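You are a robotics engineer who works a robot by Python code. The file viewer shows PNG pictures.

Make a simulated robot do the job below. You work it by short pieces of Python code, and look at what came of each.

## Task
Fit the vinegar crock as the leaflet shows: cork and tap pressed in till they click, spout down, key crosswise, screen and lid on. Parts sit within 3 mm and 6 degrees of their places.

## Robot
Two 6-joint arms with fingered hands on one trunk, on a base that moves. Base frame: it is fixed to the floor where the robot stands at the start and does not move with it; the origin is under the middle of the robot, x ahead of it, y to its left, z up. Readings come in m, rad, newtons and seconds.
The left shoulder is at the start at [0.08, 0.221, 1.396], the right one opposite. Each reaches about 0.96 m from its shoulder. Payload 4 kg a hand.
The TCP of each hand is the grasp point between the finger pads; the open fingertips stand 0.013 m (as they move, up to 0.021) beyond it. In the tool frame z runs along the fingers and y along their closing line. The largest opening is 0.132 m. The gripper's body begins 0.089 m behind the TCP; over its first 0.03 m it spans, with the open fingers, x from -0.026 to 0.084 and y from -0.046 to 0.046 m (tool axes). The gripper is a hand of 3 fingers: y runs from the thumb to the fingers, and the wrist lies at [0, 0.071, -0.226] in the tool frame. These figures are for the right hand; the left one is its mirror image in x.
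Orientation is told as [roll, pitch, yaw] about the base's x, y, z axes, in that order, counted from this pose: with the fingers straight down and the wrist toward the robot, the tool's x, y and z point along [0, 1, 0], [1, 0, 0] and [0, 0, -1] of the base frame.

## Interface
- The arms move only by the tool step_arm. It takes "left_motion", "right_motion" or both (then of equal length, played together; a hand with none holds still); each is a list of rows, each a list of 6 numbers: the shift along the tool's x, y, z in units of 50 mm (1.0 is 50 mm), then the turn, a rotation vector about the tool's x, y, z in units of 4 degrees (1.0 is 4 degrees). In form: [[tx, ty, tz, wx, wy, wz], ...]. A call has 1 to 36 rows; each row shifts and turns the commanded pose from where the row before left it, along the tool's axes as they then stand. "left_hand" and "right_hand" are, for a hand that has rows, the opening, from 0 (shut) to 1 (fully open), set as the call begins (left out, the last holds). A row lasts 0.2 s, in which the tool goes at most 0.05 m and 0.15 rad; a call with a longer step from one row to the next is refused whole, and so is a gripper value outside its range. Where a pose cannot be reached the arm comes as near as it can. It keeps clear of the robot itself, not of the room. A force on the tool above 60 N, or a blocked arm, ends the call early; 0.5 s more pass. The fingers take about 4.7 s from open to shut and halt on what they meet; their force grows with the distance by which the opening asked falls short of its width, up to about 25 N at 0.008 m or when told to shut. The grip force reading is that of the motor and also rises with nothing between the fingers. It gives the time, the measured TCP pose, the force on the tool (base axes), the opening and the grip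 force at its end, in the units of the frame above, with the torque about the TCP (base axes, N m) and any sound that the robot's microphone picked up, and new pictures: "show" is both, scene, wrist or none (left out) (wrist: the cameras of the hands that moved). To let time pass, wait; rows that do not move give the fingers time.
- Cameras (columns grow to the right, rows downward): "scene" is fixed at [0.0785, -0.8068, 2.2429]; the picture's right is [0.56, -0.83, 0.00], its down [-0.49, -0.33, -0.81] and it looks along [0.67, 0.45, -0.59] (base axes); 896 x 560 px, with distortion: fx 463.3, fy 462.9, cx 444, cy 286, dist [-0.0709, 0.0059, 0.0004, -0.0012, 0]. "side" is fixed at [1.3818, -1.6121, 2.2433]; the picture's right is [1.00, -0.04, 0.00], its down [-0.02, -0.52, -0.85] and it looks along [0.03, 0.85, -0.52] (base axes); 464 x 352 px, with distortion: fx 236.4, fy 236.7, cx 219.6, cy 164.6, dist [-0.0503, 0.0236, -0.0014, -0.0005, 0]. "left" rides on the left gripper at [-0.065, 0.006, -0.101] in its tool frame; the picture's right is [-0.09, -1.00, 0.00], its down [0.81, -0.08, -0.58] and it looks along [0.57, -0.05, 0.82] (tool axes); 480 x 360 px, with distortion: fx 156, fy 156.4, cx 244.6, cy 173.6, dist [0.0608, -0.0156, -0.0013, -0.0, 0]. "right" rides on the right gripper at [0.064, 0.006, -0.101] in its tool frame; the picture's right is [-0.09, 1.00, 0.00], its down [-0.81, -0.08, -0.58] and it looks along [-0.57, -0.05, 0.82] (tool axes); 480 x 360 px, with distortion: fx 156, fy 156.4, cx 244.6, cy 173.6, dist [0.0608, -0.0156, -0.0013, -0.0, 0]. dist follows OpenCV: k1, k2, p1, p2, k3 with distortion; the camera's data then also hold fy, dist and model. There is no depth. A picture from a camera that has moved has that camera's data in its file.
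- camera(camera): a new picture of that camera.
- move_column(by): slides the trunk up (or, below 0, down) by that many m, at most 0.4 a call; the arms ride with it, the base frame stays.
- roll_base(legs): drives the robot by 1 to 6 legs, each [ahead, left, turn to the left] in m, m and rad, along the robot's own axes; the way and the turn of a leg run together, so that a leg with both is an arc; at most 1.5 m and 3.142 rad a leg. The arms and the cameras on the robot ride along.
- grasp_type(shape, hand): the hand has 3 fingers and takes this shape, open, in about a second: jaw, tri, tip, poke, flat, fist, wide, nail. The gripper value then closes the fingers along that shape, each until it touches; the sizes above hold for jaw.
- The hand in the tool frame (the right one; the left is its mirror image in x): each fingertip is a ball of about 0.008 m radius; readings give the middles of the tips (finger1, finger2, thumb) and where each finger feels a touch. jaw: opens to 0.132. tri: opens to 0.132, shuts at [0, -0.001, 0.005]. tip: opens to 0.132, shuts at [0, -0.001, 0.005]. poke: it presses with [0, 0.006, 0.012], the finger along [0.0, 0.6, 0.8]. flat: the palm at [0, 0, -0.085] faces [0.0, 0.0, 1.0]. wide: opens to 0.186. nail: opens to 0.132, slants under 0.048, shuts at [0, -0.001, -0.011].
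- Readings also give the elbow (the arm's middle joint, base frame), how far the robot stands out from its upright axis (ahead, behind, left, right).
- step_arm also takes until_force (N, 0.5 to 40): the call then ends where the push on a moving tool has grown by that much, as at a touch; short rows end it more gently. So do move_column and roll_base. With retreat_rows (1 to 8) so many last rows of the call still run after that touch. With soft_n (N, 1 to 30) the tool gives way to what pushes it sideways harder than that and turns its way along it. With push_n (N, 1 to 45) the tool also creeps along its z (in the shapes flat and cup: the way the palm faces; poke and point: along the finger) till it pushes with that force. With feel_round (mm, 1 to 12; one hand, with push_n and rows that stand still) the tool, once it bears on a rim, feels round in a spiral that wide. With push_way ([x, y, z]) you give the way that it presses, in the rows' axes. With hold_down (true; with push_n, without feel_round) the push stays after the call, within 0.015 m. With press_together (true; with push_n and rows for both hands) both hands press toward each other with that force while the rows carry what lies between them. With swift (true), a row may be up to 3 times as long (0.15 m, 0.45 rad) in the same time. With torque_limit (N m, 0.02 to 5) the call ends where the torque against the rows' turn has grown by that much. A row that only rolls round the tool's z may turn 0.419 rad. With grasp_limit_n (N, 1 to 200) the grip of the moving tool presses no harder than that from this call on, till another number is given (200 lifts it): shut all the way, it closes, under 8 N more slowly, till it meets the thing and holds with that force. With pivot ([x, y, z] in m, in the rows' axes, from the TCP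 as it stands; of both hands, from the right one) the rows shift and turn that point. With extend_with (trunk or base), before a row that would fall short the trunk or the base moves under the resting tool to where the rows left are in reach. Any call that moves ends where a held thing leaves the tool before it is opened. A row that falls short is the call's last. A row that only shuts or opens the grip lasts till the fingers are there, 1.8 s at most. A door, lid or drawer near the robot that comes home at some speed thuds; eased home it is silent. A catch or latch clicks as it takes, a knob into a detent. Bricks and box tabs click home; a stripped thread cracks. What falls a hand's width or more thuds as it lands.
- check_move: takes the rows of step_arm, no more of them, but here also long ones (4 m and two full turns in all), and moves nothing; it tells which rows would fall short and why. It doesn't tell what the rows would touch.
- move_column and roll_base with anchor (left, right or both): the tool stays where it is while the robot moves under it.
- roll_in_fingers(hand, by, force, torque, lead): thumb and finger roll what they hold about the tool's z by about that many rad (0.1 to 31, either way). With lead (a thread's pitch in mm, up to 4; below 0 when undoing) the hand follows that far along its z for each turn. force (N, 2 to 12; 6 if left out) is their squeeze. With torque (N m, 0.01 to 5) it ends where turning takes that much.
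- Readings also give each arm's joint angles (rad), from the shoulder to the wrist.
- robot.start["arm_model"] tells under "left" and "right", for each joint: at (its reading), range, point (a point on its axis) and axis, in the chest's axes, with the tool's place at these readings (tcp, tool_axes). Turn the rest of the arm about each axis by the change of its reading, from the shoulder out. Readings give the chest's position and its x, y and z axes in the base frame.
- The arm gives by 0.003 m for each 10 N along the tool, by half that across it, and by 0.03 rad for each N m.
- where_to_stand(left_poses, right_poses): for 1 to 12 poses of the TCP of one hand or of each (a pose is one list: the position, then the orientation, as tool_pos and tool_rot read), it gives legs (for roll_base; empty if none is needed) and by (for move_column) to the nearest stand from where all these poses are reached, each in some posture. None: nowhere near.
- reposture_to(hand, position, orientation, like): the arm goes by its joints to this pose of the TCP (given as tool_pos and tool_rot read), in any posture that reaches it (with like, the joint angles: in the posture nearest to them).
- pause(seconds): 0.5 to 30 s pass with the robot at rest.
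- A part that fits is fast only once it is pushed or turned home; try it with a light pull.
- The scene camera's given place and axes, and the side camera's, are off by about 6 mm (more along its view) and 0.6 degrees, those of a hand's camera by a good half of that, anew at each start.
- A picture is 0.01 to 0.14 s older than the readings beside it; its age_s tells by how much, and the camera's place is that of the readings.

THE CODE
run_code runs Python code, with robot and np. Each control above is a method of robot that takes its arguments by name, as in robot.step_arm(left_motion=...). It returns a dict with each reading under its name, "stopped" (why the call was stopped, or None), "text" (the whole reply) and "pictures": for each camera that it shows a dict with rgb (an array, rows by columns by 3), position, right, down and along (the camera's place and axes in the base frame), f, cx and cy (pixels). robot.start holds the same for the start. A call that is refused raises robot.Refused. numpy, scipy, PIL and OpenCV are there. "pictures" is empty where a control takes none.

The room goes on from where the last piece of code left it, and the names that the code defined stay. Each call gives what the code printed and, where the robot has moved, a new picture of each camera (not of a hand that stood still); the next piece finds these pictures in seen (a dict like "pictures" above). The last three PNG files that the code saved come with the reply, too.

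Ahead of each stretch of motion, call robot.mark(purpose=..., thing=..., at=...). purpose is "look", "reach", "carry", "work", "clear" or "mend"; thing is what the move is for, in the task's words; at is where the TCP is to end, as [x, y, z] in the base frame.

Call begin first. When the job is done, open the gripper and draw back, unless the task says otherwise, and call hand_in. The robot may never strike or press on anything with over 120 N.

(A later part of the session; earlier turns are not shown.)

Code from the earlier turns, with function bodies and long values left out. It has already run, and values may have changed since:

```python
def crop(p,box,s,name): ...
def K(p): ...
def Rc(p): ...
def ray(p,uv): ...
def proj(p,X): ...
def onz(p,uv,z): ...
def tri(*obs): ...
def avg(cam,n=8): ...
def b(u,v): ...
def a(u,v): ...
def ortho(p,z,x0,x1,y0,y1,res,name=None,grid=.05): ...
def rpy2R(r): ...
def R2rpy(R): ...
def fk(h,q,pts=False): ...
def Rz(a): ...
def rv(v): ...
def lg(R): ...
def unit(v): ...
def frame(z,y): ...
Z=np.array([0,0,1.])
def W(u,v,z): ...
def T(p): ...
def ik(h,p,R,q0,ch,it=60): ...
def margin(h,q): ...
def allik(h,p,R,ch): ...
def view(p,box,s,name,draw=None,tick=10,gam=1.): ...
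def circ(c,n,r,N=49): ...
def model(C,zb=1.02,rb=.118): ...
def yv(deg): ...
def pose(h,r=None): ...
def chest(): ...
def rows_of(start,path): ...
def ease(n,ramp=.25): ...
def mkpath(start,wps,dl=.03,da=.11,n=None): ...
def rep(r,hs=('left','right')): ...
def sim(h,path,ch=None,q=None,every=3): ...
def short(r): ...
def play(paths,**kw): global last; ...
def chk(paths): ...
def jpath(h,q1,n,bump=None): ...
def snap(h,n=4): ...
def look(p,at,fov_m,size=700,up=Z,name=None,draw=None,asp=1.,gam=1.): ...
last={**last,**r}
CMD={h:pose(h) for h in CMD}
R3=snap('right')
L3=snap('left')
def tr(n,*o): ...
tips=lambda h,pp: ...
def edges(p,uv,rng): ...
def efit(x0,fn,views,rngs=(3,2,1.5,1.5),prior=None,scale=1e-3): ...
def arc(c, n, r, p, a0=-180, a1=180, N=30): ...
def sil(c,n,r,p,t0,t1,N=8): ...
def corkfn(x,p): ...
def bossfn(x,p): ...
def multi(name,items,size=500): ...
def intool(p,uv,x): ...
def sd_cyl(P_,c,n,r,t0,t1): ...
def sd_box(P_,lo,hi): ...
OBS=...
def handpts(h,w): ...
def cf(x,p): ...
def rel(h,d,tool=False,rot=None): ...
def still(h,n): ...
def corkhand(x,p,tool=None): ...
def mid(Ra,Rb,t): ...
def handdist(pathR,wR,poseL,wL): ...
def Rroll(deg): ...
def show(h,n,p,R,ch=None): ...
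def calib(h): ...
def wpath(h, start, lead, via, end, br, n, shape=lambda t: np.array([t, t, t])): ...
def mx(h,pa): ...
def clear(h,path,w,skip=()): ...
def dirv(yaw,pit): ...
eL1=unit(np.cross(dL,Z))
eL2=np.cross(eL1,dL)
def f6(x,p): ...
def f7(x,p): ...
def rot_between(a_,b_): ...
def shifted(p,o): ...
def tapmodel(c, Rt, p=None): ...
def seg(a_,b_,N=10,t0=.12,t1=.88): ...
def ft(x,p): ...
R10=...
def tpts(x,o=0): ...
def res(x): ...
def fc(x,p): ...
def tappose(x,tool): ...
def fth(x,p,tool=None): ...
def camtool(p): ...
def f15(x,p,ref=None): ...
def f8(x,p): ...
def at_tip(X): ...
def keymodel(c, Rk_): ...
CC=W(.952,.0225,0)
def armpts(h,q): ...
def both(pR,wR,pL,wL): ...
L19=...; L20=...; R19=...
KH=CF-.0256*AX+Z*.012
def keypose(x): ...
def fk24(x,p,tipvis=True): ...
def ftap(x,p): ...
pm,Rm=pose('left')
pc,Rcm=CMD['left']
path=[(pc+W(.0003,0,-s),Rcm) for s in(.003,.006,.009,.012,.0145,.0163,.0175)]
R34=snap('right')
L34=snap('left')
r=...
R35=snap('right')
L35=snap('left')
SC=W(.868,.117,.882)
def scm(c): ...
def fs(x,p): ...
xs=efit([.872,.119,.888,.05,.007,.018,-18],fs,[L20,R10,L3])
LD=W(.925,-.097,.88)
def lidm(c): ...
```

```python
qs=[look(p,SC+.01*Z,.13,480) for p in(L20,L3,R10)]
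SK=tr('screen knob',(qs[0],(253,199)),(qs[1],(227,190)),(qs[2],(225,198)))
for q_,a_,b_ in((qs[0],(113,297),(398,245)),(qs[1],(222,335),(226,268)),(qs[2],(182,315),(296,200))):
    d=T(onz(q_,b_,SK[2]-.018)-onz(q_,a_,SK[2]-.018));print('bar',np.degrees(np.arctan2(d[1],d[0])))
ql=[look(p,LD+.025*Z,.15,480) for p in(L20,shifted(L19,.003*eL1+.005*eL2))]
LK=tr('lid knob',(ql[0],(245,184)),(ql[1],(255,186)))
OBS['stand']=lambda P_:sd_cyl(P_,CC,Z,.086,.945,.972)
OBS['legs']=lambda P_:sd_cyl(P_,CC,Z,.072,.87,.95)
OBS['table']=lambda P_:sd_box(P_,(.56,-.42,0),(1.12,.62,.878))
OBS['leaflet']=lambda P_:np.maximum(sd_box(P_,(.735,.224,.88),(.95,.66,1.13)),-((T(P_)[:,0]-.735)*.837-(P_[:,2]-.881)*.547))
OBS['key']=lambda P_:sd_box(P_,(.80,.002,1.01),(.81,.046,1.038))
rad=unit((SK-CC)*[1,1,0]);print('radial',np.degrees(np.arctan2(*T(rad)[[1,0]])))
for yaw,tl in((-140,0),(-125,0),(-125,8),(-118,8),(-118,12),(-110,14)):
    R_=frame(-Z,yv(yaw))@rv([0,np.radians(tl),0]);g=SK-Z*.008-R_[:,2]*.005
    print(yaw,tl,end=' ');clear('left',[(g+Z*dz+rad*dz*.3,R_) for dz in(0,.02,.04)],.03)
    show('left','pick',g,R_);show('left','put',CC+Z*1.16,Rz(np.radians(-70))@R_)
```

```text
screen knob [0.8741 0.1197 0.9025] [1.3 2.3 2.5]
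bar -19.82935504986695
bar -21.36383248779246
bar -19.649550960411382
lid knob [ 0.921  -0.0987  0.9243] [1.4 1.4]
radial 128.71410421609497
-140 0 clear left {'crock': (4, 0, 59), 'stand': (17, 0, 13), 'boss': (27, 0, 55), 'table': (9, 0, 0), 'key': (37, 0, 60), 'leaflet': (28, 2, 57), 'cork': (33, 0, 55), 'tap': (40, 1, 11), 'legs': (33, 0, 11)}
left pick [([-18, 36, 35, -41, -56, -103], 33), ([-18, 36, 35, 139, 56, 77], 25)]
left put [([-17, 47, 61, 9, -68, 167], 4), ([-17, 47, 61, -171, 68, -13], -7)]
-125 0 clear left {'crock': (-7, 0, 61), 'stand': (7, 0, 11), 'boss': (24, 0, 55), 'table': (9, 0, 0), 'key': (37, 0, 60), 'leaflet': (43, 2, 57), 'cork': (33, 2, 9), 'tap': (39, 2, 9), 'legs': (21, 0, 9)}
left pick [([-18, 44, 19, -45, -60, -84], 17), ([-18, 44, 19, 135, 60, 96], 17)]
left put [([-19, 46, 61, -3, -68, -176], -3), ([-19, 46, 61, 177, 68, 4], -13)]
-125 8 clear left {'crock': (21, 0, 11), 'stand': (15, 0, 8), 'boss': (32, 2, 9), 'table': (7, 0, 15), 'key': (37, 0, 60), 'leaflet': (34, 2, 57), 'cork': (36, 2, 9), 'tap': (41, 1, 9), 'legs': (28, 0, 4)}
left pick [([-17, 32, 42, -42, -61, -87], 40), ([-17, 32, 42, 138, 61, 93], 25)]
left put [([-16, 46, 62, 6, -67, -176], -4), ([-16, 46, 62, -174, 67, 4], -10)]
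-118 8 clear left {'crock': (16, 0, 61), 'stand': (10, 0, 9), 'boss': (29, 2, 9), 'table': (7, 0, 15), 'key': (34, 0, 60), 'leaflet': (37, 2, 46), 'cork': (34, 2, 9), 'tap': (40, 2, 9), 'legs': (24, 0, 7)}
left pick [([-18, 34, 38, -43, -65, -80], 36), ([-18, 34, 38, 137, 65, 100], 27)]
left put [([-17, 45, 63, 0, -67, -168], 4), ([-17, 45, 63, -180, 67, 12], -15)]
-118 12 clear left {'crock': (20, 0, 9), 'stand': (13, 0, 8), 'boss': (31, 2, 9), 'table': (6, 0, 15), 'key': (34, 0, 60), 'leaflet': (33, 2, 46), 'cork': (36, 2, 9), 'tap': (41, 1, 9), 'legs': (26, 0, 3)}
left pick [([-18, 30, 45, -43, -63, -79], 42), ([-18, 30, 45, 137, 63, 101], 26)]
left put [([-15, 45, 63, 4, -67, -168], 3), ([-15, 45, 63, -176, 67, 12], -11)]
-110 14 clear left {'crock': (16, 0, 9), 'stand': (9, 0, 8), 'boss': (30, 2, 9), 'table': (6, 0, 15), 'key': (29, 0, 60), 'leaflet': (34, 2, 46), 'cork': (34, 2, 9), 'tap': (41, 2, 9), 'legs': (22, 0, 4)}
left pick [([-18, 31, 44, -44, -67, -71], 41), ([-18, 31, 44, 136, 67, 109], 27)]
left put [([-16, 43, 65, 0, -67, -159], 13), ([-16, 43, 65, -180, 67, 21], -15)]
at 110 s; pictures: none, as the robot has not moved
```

```python
radL=unit((LK-CC)*[1,1,0])
for yaw,tl in((-150,10),(-160,10),(-160,14),(-170,8),(-170,12)):
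    R_=frame(-Z,yv(yaw))@rv([0,-np.radians(tl),0]);g=LK-Z*.0065-R_[:,2]*.005
    print(yaw,tl,end=' ');clear('right',[(g+Z*dz+radL*dz*.3,R_) for dz in(0,.02,.04)],.045)
    show('right','pick',g,R_);show('right','up',g+Z*.12+radL*.06,R_);show('right','put',CC+Z*1.2,Rz(np.radians(-125-yaw))@R_)
Rs=frame(-Z,yv(-117))@rv([0,np.radians(10),0]);gS=SK-Z*.0055-Rs[:,2]*.005-Rs[:,1]*.003
hovS=(gS+Z*.03+rad*.008,Rs);Rl=CMD['left'][1]
pL=mkpath(CMD['left'],[(W(.812,.085,1.055),mid(Rl,Rs,.25)),(W(.843,.13,1.0),mid(Rl,Rs,.75)),hovS],n=24)
sim('left',pL,every=6);clear('left',pL,.03)
```

```text
-150 10 clear right {'crock': (11, 0, 39), 'stand': (6, 0, 39), 'table': (30, 0, 0), 'legs': (21, 0, 36)}
right pick []
right up [([3, 34, 63, 30, -68, 146], 25), ([3, 34, 63, -150, 68, -34], 14)]
right put [([-12, 57, 46, 33, -79, 141], 31), ([-12, 57, 46, -147, 79, -39], 17)]
-160 10 clear right {'crock': (19, 0, 45), 'stand': (14, 0, 36), 'table': (30, 0, 0), 'legs': (28, 0, 34)}
right pick [([-4, 43, 26, 32, -36, 146], 24), ([-4, 43, 26, -148, 36, -34], 16)]
right up [([2, 32, 66, 24, -65, 157], 14), ([2, 32, 66, -156, 65, -23], 8)]
right put [([-12, 57, 46, 33, -79, 141], 31), ([-12, 57, 46, -147, 79, -39], 17)]
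-160 14 clear right {'crock': (22, 0, 37), 'stand': (16, 0, 34), 'table': (29, 0, 0), 'legs': (30, 0, 34)}
right pick [([-2, 50, 12, 44, -33, 135], 10), ([-2, 50, 12, -136, 33, -45], 10)]
right up [([3, 33, 64, 28, -65, 156], 15), ([3, 33, 64, -152, 65, -24], 12)]
right put [([-11, 60, 39, 36, -79, 140], 31), ([-11, 60, 39, -144, 79, -40], 20)]
-170 8 clear right {'crock': (20, 0, 45), 'stand': (21, 0, 36), 'table': (30, 0, 0), 'legs': (35, 0, 34)}
right pick [([-6, 38, 35, 17, -35, 167], 4), ([-6, 38, 35, -163, 35, -13], 0)]
right up [([0, 30, 70, 15, -62, 170], 2), ([0, 30, 70, -165, 62, -10], -1)]
right put [([-13, 56, 49, 32, -79, 141], 30), ([-13, 56, 49, -148, 79, -39], 15)]
-170 12 clear right {'crock': (28, 0, 45), 'stand': (23, 0, 34), 'table': (29, 0, 0), 'legs': (36, 0, 31)}
right pick [([-4, 39, 33, 24, -35, 162], 9), ([-4, 39, 33, -156, 35, -18], 8)]
right up [([2, 30, 69, 19, -62, 169], 3), ([2, 30, 69, -161, 62, -11], 3)]
right put [([-12, 59, 43, 35, -79, 141], 31), ([-12, 59, 43, -145, 79, -39], 18)]
0 [0.806 0.03  1.062] wrist [0.746 0.102 1.279] elbow [0.43 0.2  1.2 ] [ -17.   17.   91.    3.  -68. -155.] 0.0001
6 [0.812 0.084 1.055] wrist [0.738 0.131 1.275] elbow [0.41 0.22 1.2 ] [ -14.   15.   94.   -7.  -70. -144.] 0.0000
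12 [0.828 0.118 1.029] wrist [0.748 0.127 1.251] elbow [0.42 0.21 1.2 ] [ -14.   16.   89.  -21.  -71. -125.] 0.0000
18 [0.853 0.132 0.976] wrist [0.779 0.103 1.199] elbow [0.45 0.2  1.22] [ -16.   21.   72.  -35.  -72. -101.] 0.0000
23 [0.87  0.129 0.932] wrist [0.803 0.084 1.154] elbow [0.48 0.19 1.24] [-17.  28.  54. -41. -70. -86.] 0.0001
margin 16.6 max step 4.7
clear left {'crock': (8, 0, 39), 'stand': (18, 23, 4), 'boss': (29, 0, 30), 'table': (39, 23, 15), 'key': (16, 1, 15), 'leaflet': (27, 16, 46), 'cork': (30, 0, 30), 'tap': (33, 0, 15), 'legs': (32, 23, 4)}
at 110 s; pictures: none, as the robot has not moved
```

```python
Rlid=frame(-Z,yv(-162))@rv([0,-np.radians(9),0]);gL=LK-Z*.0065-Rlid[:,2]*.005-Rlid[:,1]*.0015
hovL=(gL+Z*.04+radL*.01,Rlid)
pR=wpath('right',CMD['right'],[],[W(.745,-.06,1.02),W(.84,-.125,1.01)],hovL,0,24)
sim('right',pR,every=3);c1=clear('right',pR,.048);c2=clear('left',pL,.03);a_=both(pR,.048,pL,.03)
if min(c1,c2)>.006 and a_>.02 and mx('right',pR) and chk({'right':pR,'left':pL}):
    robot.mark(purpose='reach',thing='screen',at=gS.tolist())
    r=play({'right':pR,'left':pL},left_hand=.028/.132)
    R36=snap('right');L36=snap('left')
    multi('a.png',[(L36,SK,.13,Z,[circ(SK,Z,.007),circ(SK-.016*Z,Z,.0505)]+tips('left',L36)),(R36,LK,.13,Z,[circ(LK,Z,.0145)]+tips('right',R36))],700)
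```

```text
0 [0.725 0.019 1.   ] wrist [ 0.497 -0.038  1.016] elbow [ 0.25 -0.21  1.18] [-36. -12.  80.  -4.  18.  96.] 0.0000
3 [ 0.73  -0.011  1.011] wrist [ 0.501 -0.052  1.052] elbow [ 0.23 -0.22  1.18] [-33. -15.  89.  -1.  10. 104.] 0.0000
6 [ 0.74  -0.045  1.019] wrist [ 0.515 -0.069  1.088] elbow [ 0.22 -0.22  1.18] [-28. -16.  97.   4.   1. 112.] 0.0001
9 [ 0.758 -0.08   1.019] wrist [ 0.544 -0.09   1.118] elbow [ 0.23 -0.21  1.18] [-22. -14. 101.   7.  -8. 121.] 0.0001
12 [ 0.803 -0.113  1.015] wrist [ 0.603 -0.113  1.141] elbow [ 0.27 -0.19  1.17] [-14.  -7.  98.  10. -17. 129.] 0.0000
15 [ 0.844 -0.125  1.009] wrist [ 0.664 -0.132  1.163] elbow [ 0.32 -0.19  1.18] [-10.   1.  93.  14. -26. 138.] 0.0000
18 [ 0.876 -0.12   0.995] wrist [ 0.727 -0.145  1.177] elbow [ 0.39 -0.18  1.19] [ -7.  11.  84.  18. -35. 146.] 0.0000
21 [ 0.909 -0.112  0.972] wrist [ 0.815 -0.16   1.183] elbow [ 0.47 -0.18  1.23] [ -4.  25.  63.  22. -44. 155.] 0.0001
23 [ 0.92  -0.109  0.963] wrist [ 0.864 -0.164  1.186] elbow [ 0.53 -0.18  1.27] [ -3.  36.  46.  23. -47. 157.] 0.0001
margin 14.5 max step 9.4
clear right {'crock': (27, 23, 45), 'stand': (25, 23, 33), 'key': (42, 6, 30), 'tap': (10, 3, 30), 'legs': (41, 23, 30)}
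clear left {'crock': (8, 0, 39), 'stand': (18, 23, 4), 'boss': (29, 0, 30), 'table': (39, 23, 15), 'key': (16, 1, 15), 'leaflet': (27, 16, 46), 'cork': (30, 0, 30), 'tap': (33, 0, 15), 'legs': (32, 23, 4)}
arms apart 52 row 3 (30, 0)
n 24 max row [0.019 0.128] total rot 116.94924646157575
check: right hand would fall short: row 8, 9, 10, 11, 12, 13 (row 8: the arm can't take that pose from this posture; short by 0.011 m and 0.07 rad; another posture of the arm reaches the last pose; with extend_with the robot looks for a place from which the rows are in reach)
left fingertips at the last pose, as now bent (base frame): [[0.842, -0.164, 0.925], [0.859, -0.181, 0.929], [0.878, -0.146, 0.928]]
right fingertips at the last pose, as now bent (base frame): [[0.804, -0.413, 0.957], [0.804, -0.389, 0.961], [0.869, -0.403, 0.96]]
at 110 s; pictures: scene, side
```

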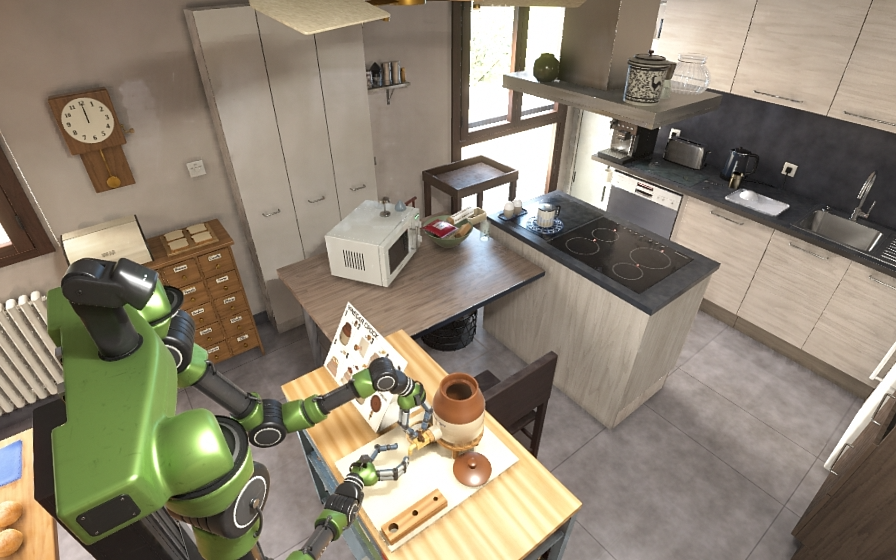

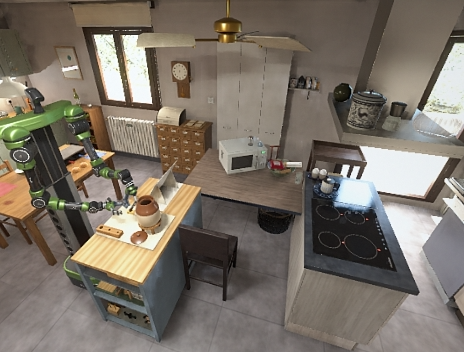

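```python
ok=False
for k in(1.0,.9,.8,1.15,1.3):
    pR=wpath('right',CMD['right'],[],[W(.728,-.065,1.02),W(.83,-.125,1.01)],hovL,0,24,shape=lambda t:np.array([t,t+k*1.6*t*(1-t)**2,t]))
    if mx('right',pR) and chk({'right':pR,'left':pL}): ok=True;break
sim('right',pR,every=3);c1=clear('right',pR,.048);a_=both(pR,.048,pL,.03)
if ok and c1>.012 and a_>.02:
    robot.mark(purpose='reach',thing='screen',at=gS.tolist())
    r=play({'right':pR,'left':pL},left_hand=.028/.132)
    R36=snap('right');L36=snap('left')
    multi('a.png',[(L36,SK,.13,Z,[circ(SK,Z,.007),circ(SK-.016*Z,Z,.0505)]+tips('left',L36)),(R36,LK,.13,Z,[circ(LK,Z,.0145)]+tips('right',R36))],700)
```

```text
n 24 max row [0.019 0.122] total rot 118.59950120304474
check: right hand would fall short: row 4, 5, 6, 7 (row 4: the arm can't take that pose from this posture; short by 0.005 m and 0.035 rad; another posture of the arm reaches the last pose; with extend_with the robot looks for a place from which the rows are in reach)
left fingertips at the last pose, as now bent (base frame): [[0.842, -0.164, 0.925], [0.859, -0.181, 0.929], [0.878, -0.146, 0.928]]
right fingertips at the last pose, as now bent (base frame): [[0.804, -0.413, 0.957], [0.804, -0.389, 0.961], [0.869, -0.402, 0.96]]
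n 24 max row [0.019 0.123] total rot 118.27705357098847
check: right hand would fall short: row 5, 6, 7, 8 (row 5: the arm can't take that pose from this posture; short by 0.011 m and 0.087 rad; another posture of the arm reaches the last pose; with extend_with the robot looks for a place from which the rows are in reach)
left fingertips at the last pose, as now bent (base frame): [[0.842, -0.164, 0.925], [0.859, -0.181, 0.929], [0.878, -0.146, 0.928]]
right fingertips at the last pose, as now bent (base frame): [[0.804, -0.413, 0.957], [0.804, -0.389, 0.961], [0.869, -0.403, 0.96]]
n 24 max row [0.019 0.124] total rot 117.98868360310647
check: right hand would fall short: row 5, 6, 7, 8, 9, 10 (row 5: the arm can't take that pose from this posture; short by 0.011 m and 0.087 rad; another posture of the arm reaches the last pose; with extend_with the robot looks for a place from which the rows are in reach)
left fingertips at the last pose, as now bent (base frame): [[0.842, -0.164, 0.925], [0.859, -0.181, 0.929], [0.878, -0.146, 0.928]]
right fingertips at the last pose, as now bent (base frame): [[0.803, -0.413, 0.957], [0.804, -0.39, 0.961], [0.869, -0.403, 0.96]]
n 24 max row [0.019 0.121] total rot 119.14481236244026
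check: right hand would fall short: row 4, 5, 6, 7, 8, 9 (row 4: the arm can't take that pose from this posture; short by 0.008 m and 0.052 rad; another posture of the arm reaches the last pose; with extend_with the robot looks for a place from which the rows are in reach)
left fingertips at the last pose, as now bent (base frame): [[0.842, -0.164, 0.925], [0.859, -0.181, 0.929], [0.878, -0.146, 0.928]]
right fingertips at the last pose, as now bent (base frame): [[0.804, -0.413, 0.957], [0.804, -0.389, 0.961], [0.869, -0.403, 0.96]]
n 24 max row [0.019 0.121] total rot 119.7613746071119
check: right hand would fall short: row 4, 5, 6 (row 4: the arm can't take that pose from this posture; short by 0.011 m and 0.087 rad; another posture of the arm reaches the last pose; with extend_with the robot looks for a place from which the rows are in reach)
left fingertips at the last pose, as now bent (base frame): [[0.842, -0.164, 0.925], [0.859, -0.181, 0.929], [0.878, -0.146, 0.928]]
right fingertips at the last pose, as now bent (base frame): [[0.804, -0.413, 0.958], [0.804, -0.389, 0.961], [0.869, -0.403, 0.96]]
0 [0.723 0.019 1.   ] wrist [ 0.495 -0.039  1.021] elbow [ 0.24 -0.22  1.18] [-36. -12.  82.  -4.  16.  96.] 0.0000
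3 [ 0.717 -0.016  1.011] wrist [ 0.495 -0.053  1.084] elbow [ 0.22 -0.23  1.18] [-33. -17.  97.   0.  -4. 103.] 0.0002
6 [ 0.723 -0.05   1.019] wrist [ 0.516 -0.069  1.132] elbow [ 0.21 -0.23  1.18] [-28. -17. 105.   3. -19. 112.] 0.0000
9 [ 0.742 -0.084  1.019] wrist [ 0.551 -0.09   1.159] elbow [ 0.23 -0.21  1.18] [-21. -14. 107.   7. -27. 121.] 0.0000
12 [ 0.789 -0.115  1.015] wrist [ 0.613 -0.115  1.173] elbow [ 0.28 -0.19  1.17] [-14.  -6. 102.  10. -32. 129.] 0.0000
15 [ 0.834 -0.125  1.009] wrist [ 0.672 -0.134  1.181] elbow [ 0.33 -0.18  1.18] [ -9.   2.  95.  14. -35. 138.] 0.0000
18 [ 0.87  -0.121  0.995] wrist [ 0.73  -0.147  1.183] elbow [ 0.39 -0.18  1.19] [ -6.  11.  84.  18. -38. 146.] 0.0000
21 [ 0.908 -0.113  0.972] wrist [ 0.814 -0.16   1.183] elbow [ 0.47 -0.18  1.23] [ -4.  25.  64.  22. -44. 155.] 0.0001
23 [ 0.92  -0.109  0.963] wrist [ 0.864 -0.164  1.186] elbow [ 0.53 -0.18  1.27] [ -3.  36.  46.  23. -47. 157.] 0.0001
margin 14.5 max step 9.5
clear right {'crock': (27, 23, 45), 'stand': (25, 23, 33), 'tap': (23, 3, 30), 'legs': (41, 23, 30)}
arms apart 61 row 1 (30, 15)
at 110 s; pictures: scene, side
```

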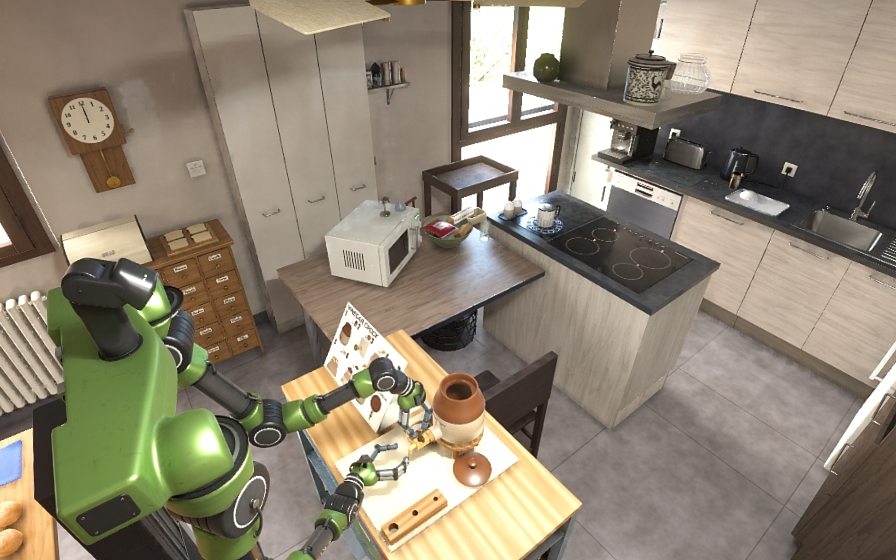

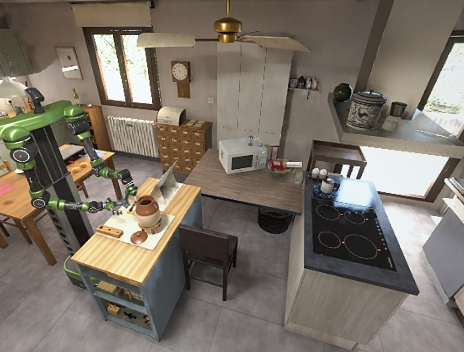

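```python
pR0=wpath('right',CMD['right'],[],[W(.728,-.065,1.02),W(.83,-.125,1.01)],hovL,0,24,shape=lambda t:np.array([t,t+1.6*t*(1-t)**2,t]))
def pert(pa,deg):
    w=np.interp(np.arange(len(pa)),[-1,1,7,15],[0,1,1,0]);return [(p,Rz(np.radians(deg*k))@R) for (p,R),k in zip(pa,w)]
for dg in np.arange(-2,2.01,.25):
    t=robot.check_move(right_motion=rows_of(CMD['right'],pert(pR0,dg)))['text'];print(dg,t.split('\n')[0][:150])
```

```text
-2.0 right hand would fall short: row 4, 9, 11, 13, 14, 16, 18, 20, 22 (row 4: the arm can't take that pose from this posture; short by 0.005 m and 0.035 r
-1.75 right hand would fall short: row 4, 9, 11, 13, 14, 16, 18, 20, 22 (row 4: the arm can't take that pose from this posture; short by 0.005 m and 0.035 r
-1.5 right hand would fall short: row 4, 5, 9, 11, 13, 14, 16, 18, 20, 22 (row 4: the arm can't take that pose from this posture; short by 0.005 m and 0.03
-1.25 right hand would fall short: row 4, 5, 6, 10, 12, 14, 16, 18, 20, 22 (row 4: the arm can't take that pose from this posture; short by 0.005 m and 0.03
-1.0 right hand would fall short: row 4, 5, 6, 7, 11, 13, 15, 17, 19, 21 (row 4: the arm can't take that pose from this posture; short by 0.005 m and 0.035
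-0.75 right hand would fall short: row 4, 5, 6, 7, 8, 12, 14, 16, 18, 20, 22 (row 4: the arm can't take that pose from this posture; short by 0.005 m and 0.
-0.5 right hand would fall short: row 4, 5, 6, 7, 8, 9, 10, 13, 15, 17, 19, 21, 24 (row 4: the arm can't take that pose from this posture; short by 0.005 m
-0.25 right hand would fall short: row 5 (row 5: the arm can't take that pose from this posture; short by 0.011 m and 0.105 rad; another posture of the arm 
0.0 right hand would fall short: row 4, 5, 6, 7 (row 4: the arm can't take that pose from this posture; short by 0.005 m and 0.035 rad; another posture of
0.25 every row is in reach
0.5 every row is in reach
0.75 every row is in reach
1.0 right hand would fall short: row 4, 5, 6, 7 (row 4: the arm can't take that pose from this posture; short by 0.004 m and 0.035 rad; another posture of
1.25 right hand would fall short: row 4, 5, 6, 7, 8 (row 4: the arm can't take that pose from this posture; short by 0.005 m and 0.035 rad; another posture
1.5 right hand would fall short: row 5, 6, 7, 8, 9 (row 5: joint 6 at its end (1 is at the shoulder); short by 0.013 m and 0.087 rad; another posture of t
1.75 right hand would fall short: row 5, 6, 7, 8, 9 (row 5: joint 6 at its end (1 is at the shoulder); short by 0.013 m and 0.105 rad; another posture of t
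2.0 right hand would fall short: row 5, 6, 7 (row 5: joint 6 at its end (1 is at the shoulder); short by 0.013 m and 0.105 rad; another posture of the arm
at 110 s; pictures: scene, side
```

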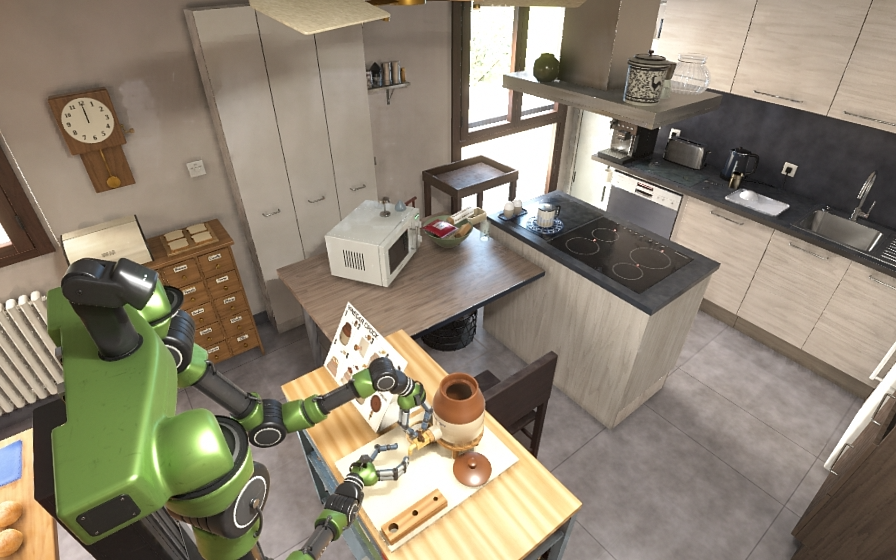

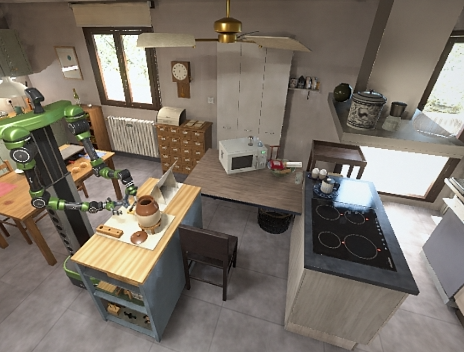

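```python
pR=pert(pR0,.5);c1=clear('right',pR,.048)
if c1>.012 and mx('right',pR) and chk({'right':pR,'left':pL}):
    robot.mark(purpose='reach',thing='screen',at=gS.tolist())
    r=play({'right':pR,'left':pL},left_hand=.028/.132)
    R36=snap('right');L36=snap('left')
    multi('a.png',[(L36,SK,.13,Z,[circ(SK,Z,.007),circ(SK-.016*Z,Z,.0505)]+tips('left',L36)),(R36,LK,.13,Z,[circ(LK,Z,.0145)]+tips('right',R36))],700)
```

```text
clear right {'crock': (27, 23, 45), 'stand': (25, 23, 33), 'tap': (23, 3, 30), 'legs': (41, 23, 30)}
n 24 max row [0.019 0.122] total rot 118.74562952466104
check: every row is in reach
t 115.3 stopped: None [("left joints allow a turn about the tool's z of", [1.047, -1.047]), ("right joints allow a turn about the tool's z of", [0.0, -0.698])]
  right uvz [ 0.9229 -0.1088  0.9642] err mm [ 2.7 -0.1  1.5] deg [-0.2  0.1 -0.1] F [-0.8 -0.1  0.5] M [-0.03  0.01  0.02] w 0.0485 g 0.0 q [ -4.  35.  48.  22. -47. 158.]
  left uvz [0.8689 0.1302 0.9318] err mm [-0.8  1.2 -0.2] deg [-0.1 -0.   0. ] F [-0.8  0.6  0.5] M [ 0.04 -0.01  0.03] w 0.028 g 0.1 q [-17.  27.  57. -40. -71. -87.]
at 115 s; pictures: scene, right, left, side, a.png
```

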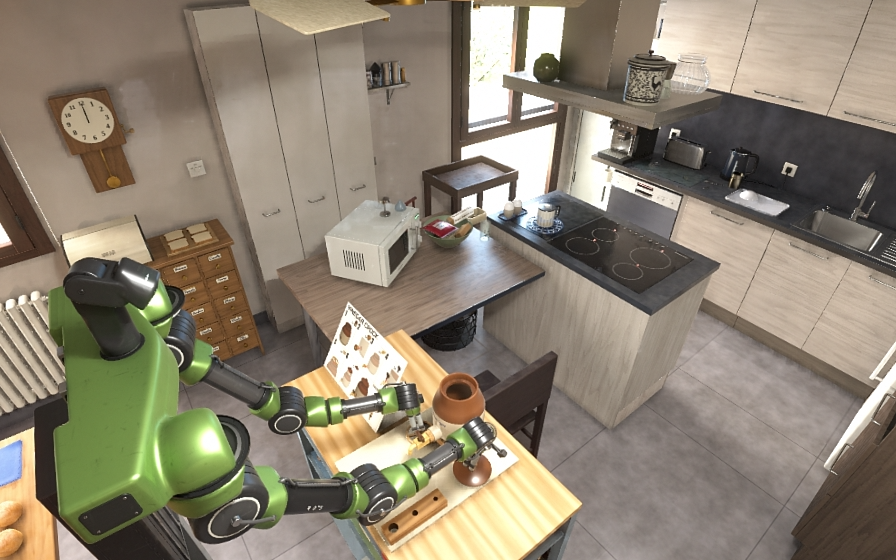

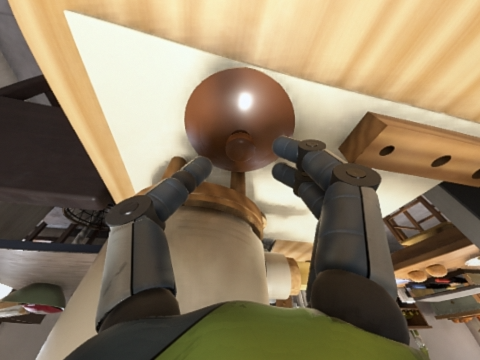

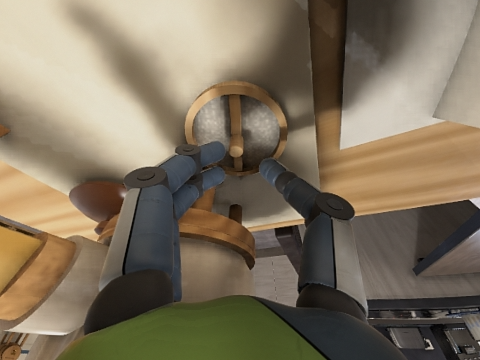

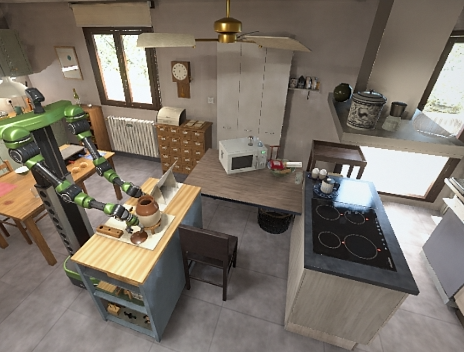

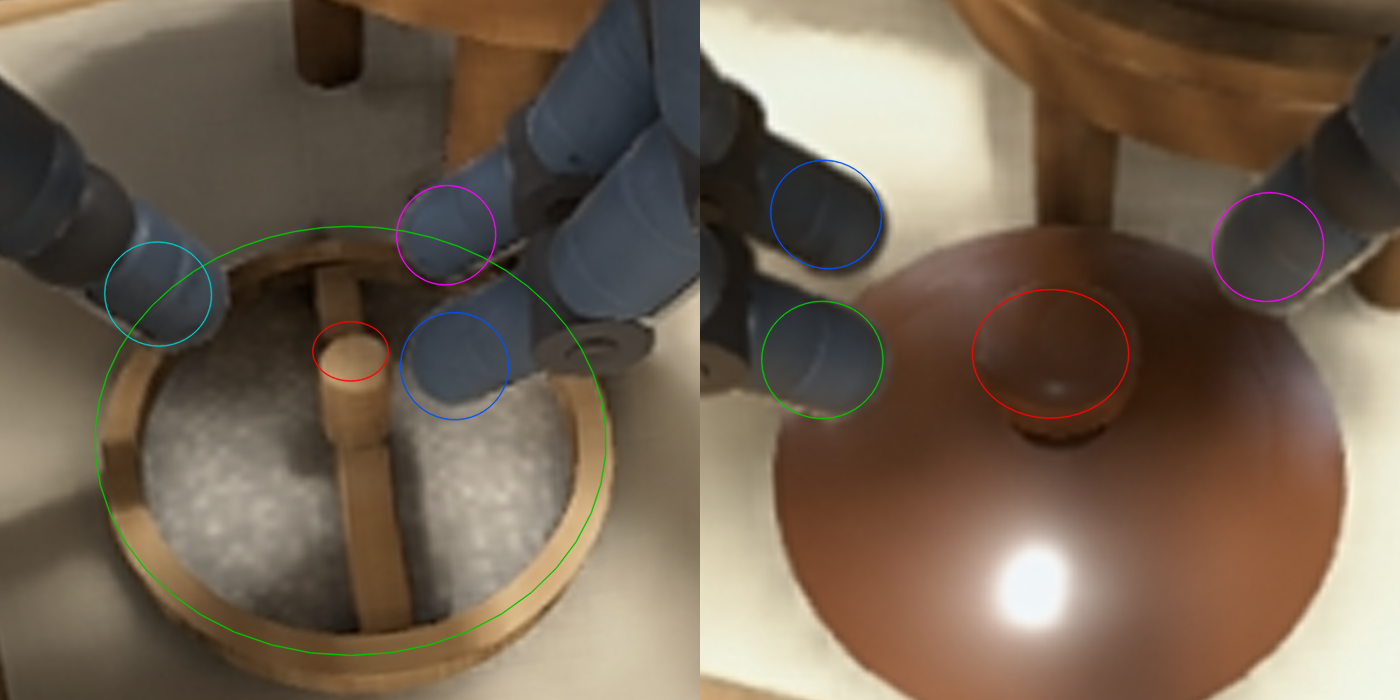

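```python
q36=look(L36,SK,.13,700)
SK2=tr('screen knob',(qs[0],(253,199)),(q36,(354,361)))
tr('screen knob',(qs[1],(227,190)),(q36,(354,361)));tr('screen knob',(qs[2],(225,198)),(q36,(354,361)))
for z in(.900,.9025,.905): print(T(onz(q36,(354,361),z)))
d=T(onz(q36,(335,270),.886)-onz(q36,(386,628),.886));print('bar',np.degrees(np.arctan2(d[1],d[0])))
# apparent tip centres against the readings
tp,tR=camtool(L36)
for t,uv in zip(last['left_fingertips'],[(463,355),(452,228),(177,296)]):
    o,d=ray(q36,uv);X=tp+tR@t;Y=o+d*((X-o)@d);print(tR.T@(Y-X))
print(T(tp-L36['tool'][0]))
```

```text
screen knob [0.8737 0.1192 0.901 ] [1. 1.]
screen knob [0.8675 0.1216 0.9083] [0.7 0.7]
screen knob [0.8704 0.1211 0.9037] [0.4 0.4]
[0.8732 0.1193 0.9   ]
[0.8715 0.1202 0.9025]
[0.8698 0.1211 0.905 ]
bar -21.317350284452253
[ 0.0027  0.0018 -0.0017]
[ 0.0019  0.0015 -0.0017]
[0.0013 0.0036 0.    ]
[-0.0015  0.0014 -0.    ]
at 115 s; pictures: none, as the robot has not moved
```

```python
SK=W(.873,.1205,.9012);gS=SK-Z*.005-Rs[:,2]*.005-Rs[:,1]*.0035
err=pose('left')[0]-CMD['left'][0]
tg=(gS-.7*err,Rs)
robot.mark(purpose='reach',thing='screen',at=gS.tolist())
r=play({'left':mkpath(CMD['left'],[(tg[0]+Z*.012+rad*.001,Rs),tg],n=5)});print('off',T(pose('left')[0]-gS),r['left_fingertips'],r.get('left_touch'))
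L37=snap('left')
q37=look(L37,SK,.09,700,name='a.png',draw=[circ(SK,Z,.0065),circ(SK-.016*Z,Z,.0505)]+tips('left',L37))
```

```text
t 117.0 stopped: None [("left joints allow a turn about the tool's z of", [1.222, -0.524])]
  left uvz [0.873  0.1258 0.901 ] err mm [-1.4  2.6 -0.2] deg [-0.1 -0.   0. ] F [0.2 0.1 0. ] M [ 0.   -0.03  0.01] w 0.028 g 0.0 q [-17.  30.  46. -42. -66. -81.]
off [-0.0008  0.0018 -0.0001] [[-0.012, 0.0221, 0.0056], [0.0116, 0.0225, 0.0052], [0.0002, -0.0227, 0.0039]] None
at 117 s; pictures: scene, left, side, a.png
```

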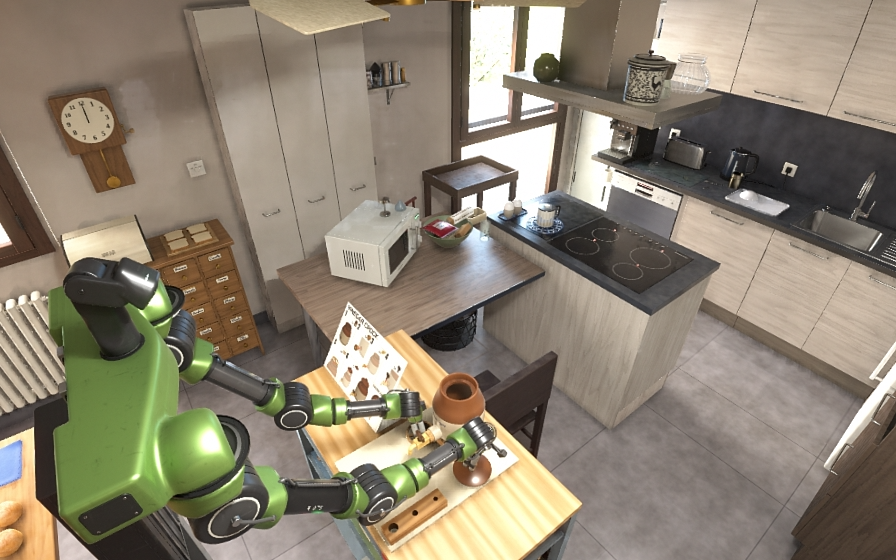

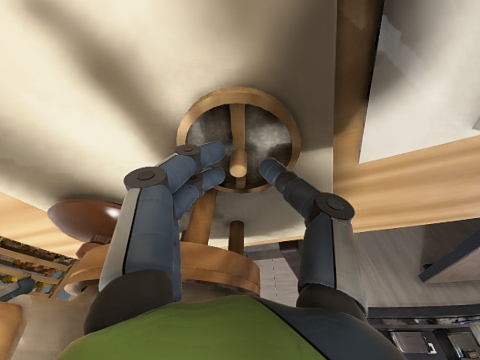

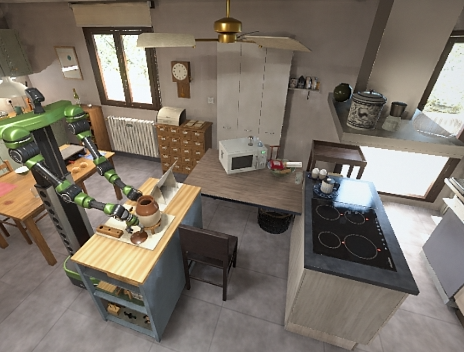

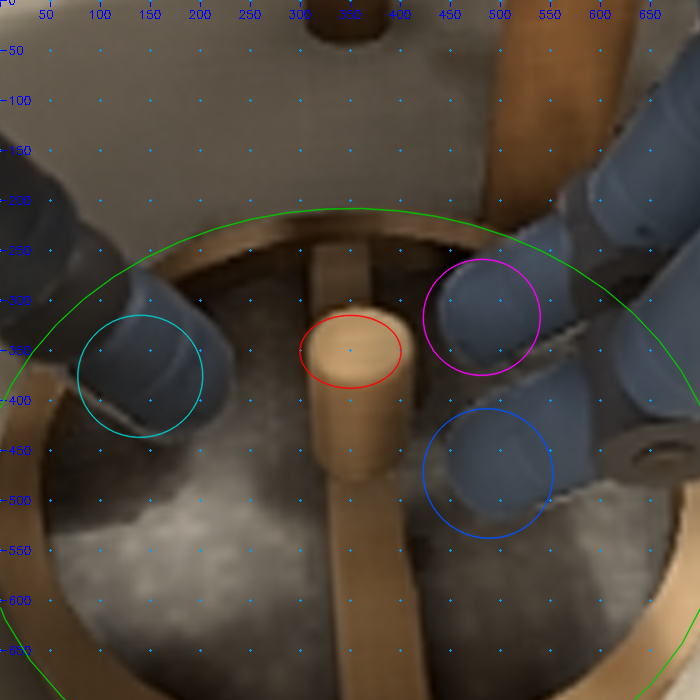

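```python
r=play({'left':still('left',3)},left_hand=0.,grasp_limit_n=5);print(r.get('left_touch'),r['left_fingertips'])
L38=snap('left')
q38=look(L38,SK,.13,700,name='a.png',draw=[circ(SK,Z,.0065),circ(SK-.016*Z,Z,.0505)])
```

```text
t 119.0 stopped: None [('left_mean force', [0.0, 0.14, 0.06]), ('left_touch', [[-0.0073, 0.008, 0.0069], [0.0071, 0.0048, 0.0038], [-0.0007, -0.0044, 0.0035]]), ('right_mean force', [0.07, 0.07, -0.21]), ("left joints allow a turn about the tool's z of", [1.222, -0.524])]
  left uvz [0.8727 0.1259 0.9015] err mm [-1.7  2.7  0.3] deg [-0.1 -0.   0. ] F [ 0.5 -0.8  1.2] M [-0.    0.01  0.  ] w 0.0036 g 4.2 q [-17.  30.  46. -42. -66. -81.]
[[-0.0073, 0.008, 0.0069], [0.0071, 0.0048, 0.0038], [-0.0007, -0.0044, 0.0035]] [[-0.012, 0.0105, 0.0056], [0.0123, 0.0086, 0.0051], [0.0, -0.0113, 0.0033]]
at 119 s; pictures: scene, left, side, a.png
```

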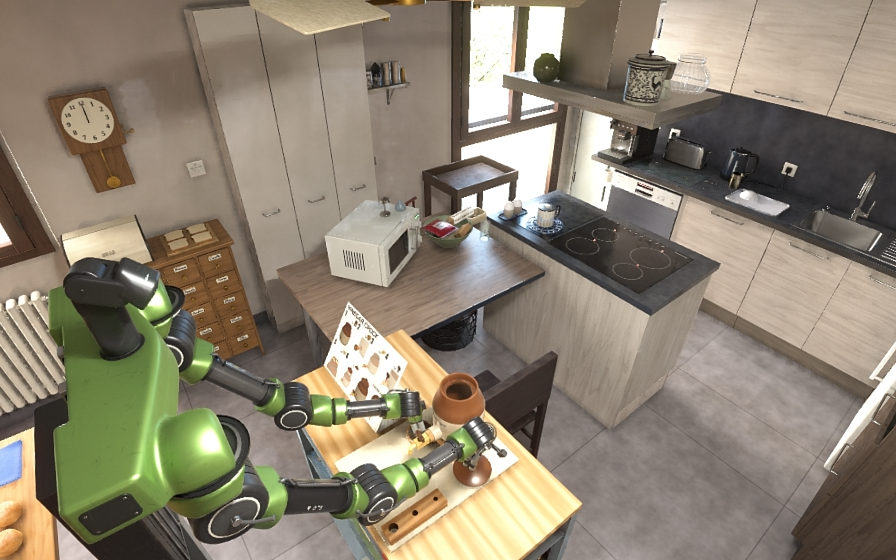

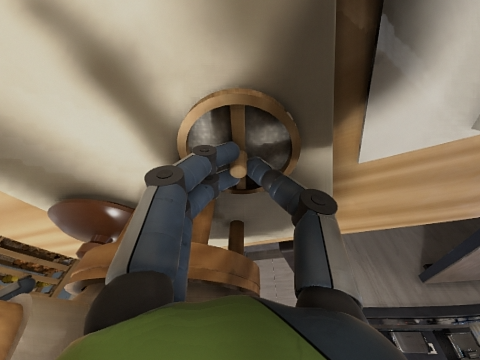

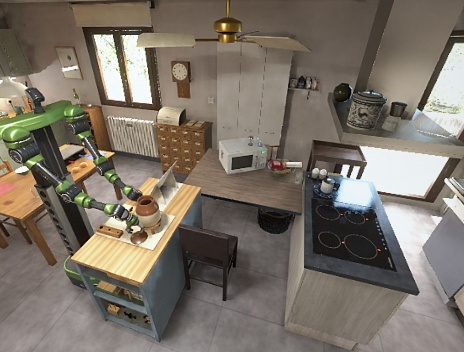

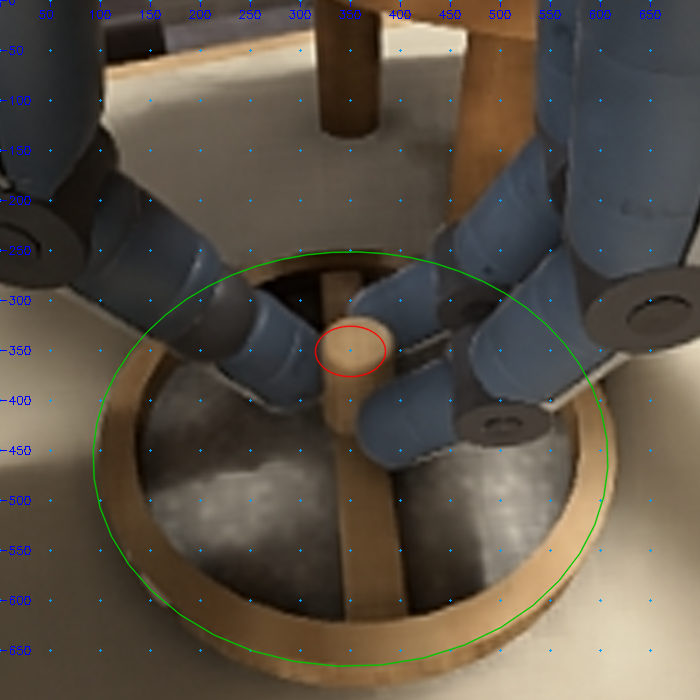

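```python
pm,Rm=pose('left');pc,Rcm=CMD['left']
scr_t=Rm.T@(SK-Z*.019-pm)
Rput=Rz(np.radians(-69))@Rs
hovP=(CC+Z*1.177-Rput@scr_t,Rput)
pL=mkpath(CMD['left'],[(pc+Z*.01+rad*.004,Rs),(W(.846,.141,.945),Rs),(W(.838,.138,1.07),mid(Rs,Rput,.2)),(W(.858,.115,1.185),mid(Rs,Rput,.55)),(W(.912,.06,1.207),mid(Rs,Rput,.85)),hovP],dl=.024,da=.09)
sim('left',pL,every=4);c1=clear('left',pL,.005);a_=both([CMD['right']],.048,pL,.005)
ring=np.vstack([(circ(SK-Z*z,Z,.051,25)-pm)@Rm for z in(.015,.024)])
def clearpts(path,pts,skip=('table',)):
    res={}
    for i,(p,R) in enumerate(path):
        for k,f in OBS.items():
            if k in skip: continue
            d=f(pts@R.T+p).min()
            if k not in res or d<res[k][0]: res[k]=(d,i)
    print('part clear',{k:(round(v[0]*1e3),v[1]) for k,v in res.items() if v[0]<.05});return res
res_=clearpts(pL,ring,('table','legs'))
if min(v[0] for v in res_.values())>.008 and c1>.005 and mx('left',pL) and chk({'left':pL}):
    robot.mark(purpose='carry',thing='screen',at=(hovP[0]-Z*.04).tolist())
    r=play({'left':pL});print(r.get('left_touch'),r['left_fingertips'])
    L39=snap('left');S39=snap('scene')
    multi('a.png',[(p,CC+1.16*Z,.17,Z,[circ(CC+1.157*Z,Z,.059)]) for p in(L39,S39)],700)
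```

```text
0 [0.873 0.125 0.906] wrist [0.806 0.08  1.129] elbow [0.5  0.18 1.25] [-17.  31.  45. -42. -66. -81.] 0.0001
4 [0.845 0.141 0.953] wrist [0.777 0.097 1.176] elbow [0.45 0.2  1.22] [-16.  21.  68. -39. -75. -92.] 0.0000
8 [0.838 0.138 1.047] wrist [0.764 0.107 1.269] elbow [0.44 0.2  1.21] [ -16.   19.   87.  -33.  -82. -111.] 0.0000
12 [0.846 0.129 1.147] wrist [0.766 0.12  1.37 ] elbow [0.46 0.2  1.22] [ -14.   24.   98.  -24.  -87. -133.] 0.0000
16 [0.877 0.095 1.199] wrist [0.798 0.113 1.421] elbow [0.51 0.19 1.25] [ -14.   32.   94.  -12.  -86. -149.] 0.0000
20 [0.934 0.042 1.204] wrist [0.864 0.082 1.426] elbow [0.56 0.17 1.3 ] [ -15.   43.   75.   -2.  -77. -162.] 0.0000
23 [0.957 0.025 1.196] wrist [0.891 0.071 1.418] elbow [0.57 0.16 1.32] [ -16.   47.   66.    1.  -72. -166.] 0.0001
margin 5.9 max step 7.2
clear left {'crock': (19, 23, 15), 'stand': (15, 0, 9), 'boss': (37, 0, 55), 'table': (13, 0, 15), 'key': (41, 0, 60), 'leaflet': (23, 4, 46), 'cork': (42, 0, 55), 'tap': (49, 0, 55), 'legs': (29, 0, 8)}
arms apart 123 row 23 (59, 0)
part clear {'crock': (10, 23), 'stand': (20, 5), 'boss': (37, 7), 'key': (41, 8), 'leaflet': (38, 4), 'cork': (41, 7), 'tap': (45, 7)}
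n 24 max row [0.027 0.087] total rot 68.99999999999999
check: every row is in reach
t 124.8 stopped: None [('left_touch', [[-0.0072, 0.0071, 0.0062], [0.0058, 0.0052, 0.0041], [-0.0013, -0.0039, 0.0041]]), ("left joints allow a turn about the tool's z of", [0.0, -1.571])]
  left uvz [0.9554 0.0252 1.1967] err mm [-1.4  0.5  0.4] deg [-0.1 -0.2 -0. ] F [-0.2  0.2 -0.6] M [ 0.03  0.03 -0.03] w 0.0035 g 5.5 q [ -16.   46.   68.    1.  -73. -166.]
[[-0.0072, 0.0071, 0.0062], [0.0058, 0.0052, 0.0041], [-0.0013, -0.0039, 0.0041]] [[-0.012, 0.0105, 0.0056], [0.0116, 0.0074, 0.0053], [0.0003, -0.0098, 0.0039]]
at 125 s; pictures: scene, left, side, a.png
```

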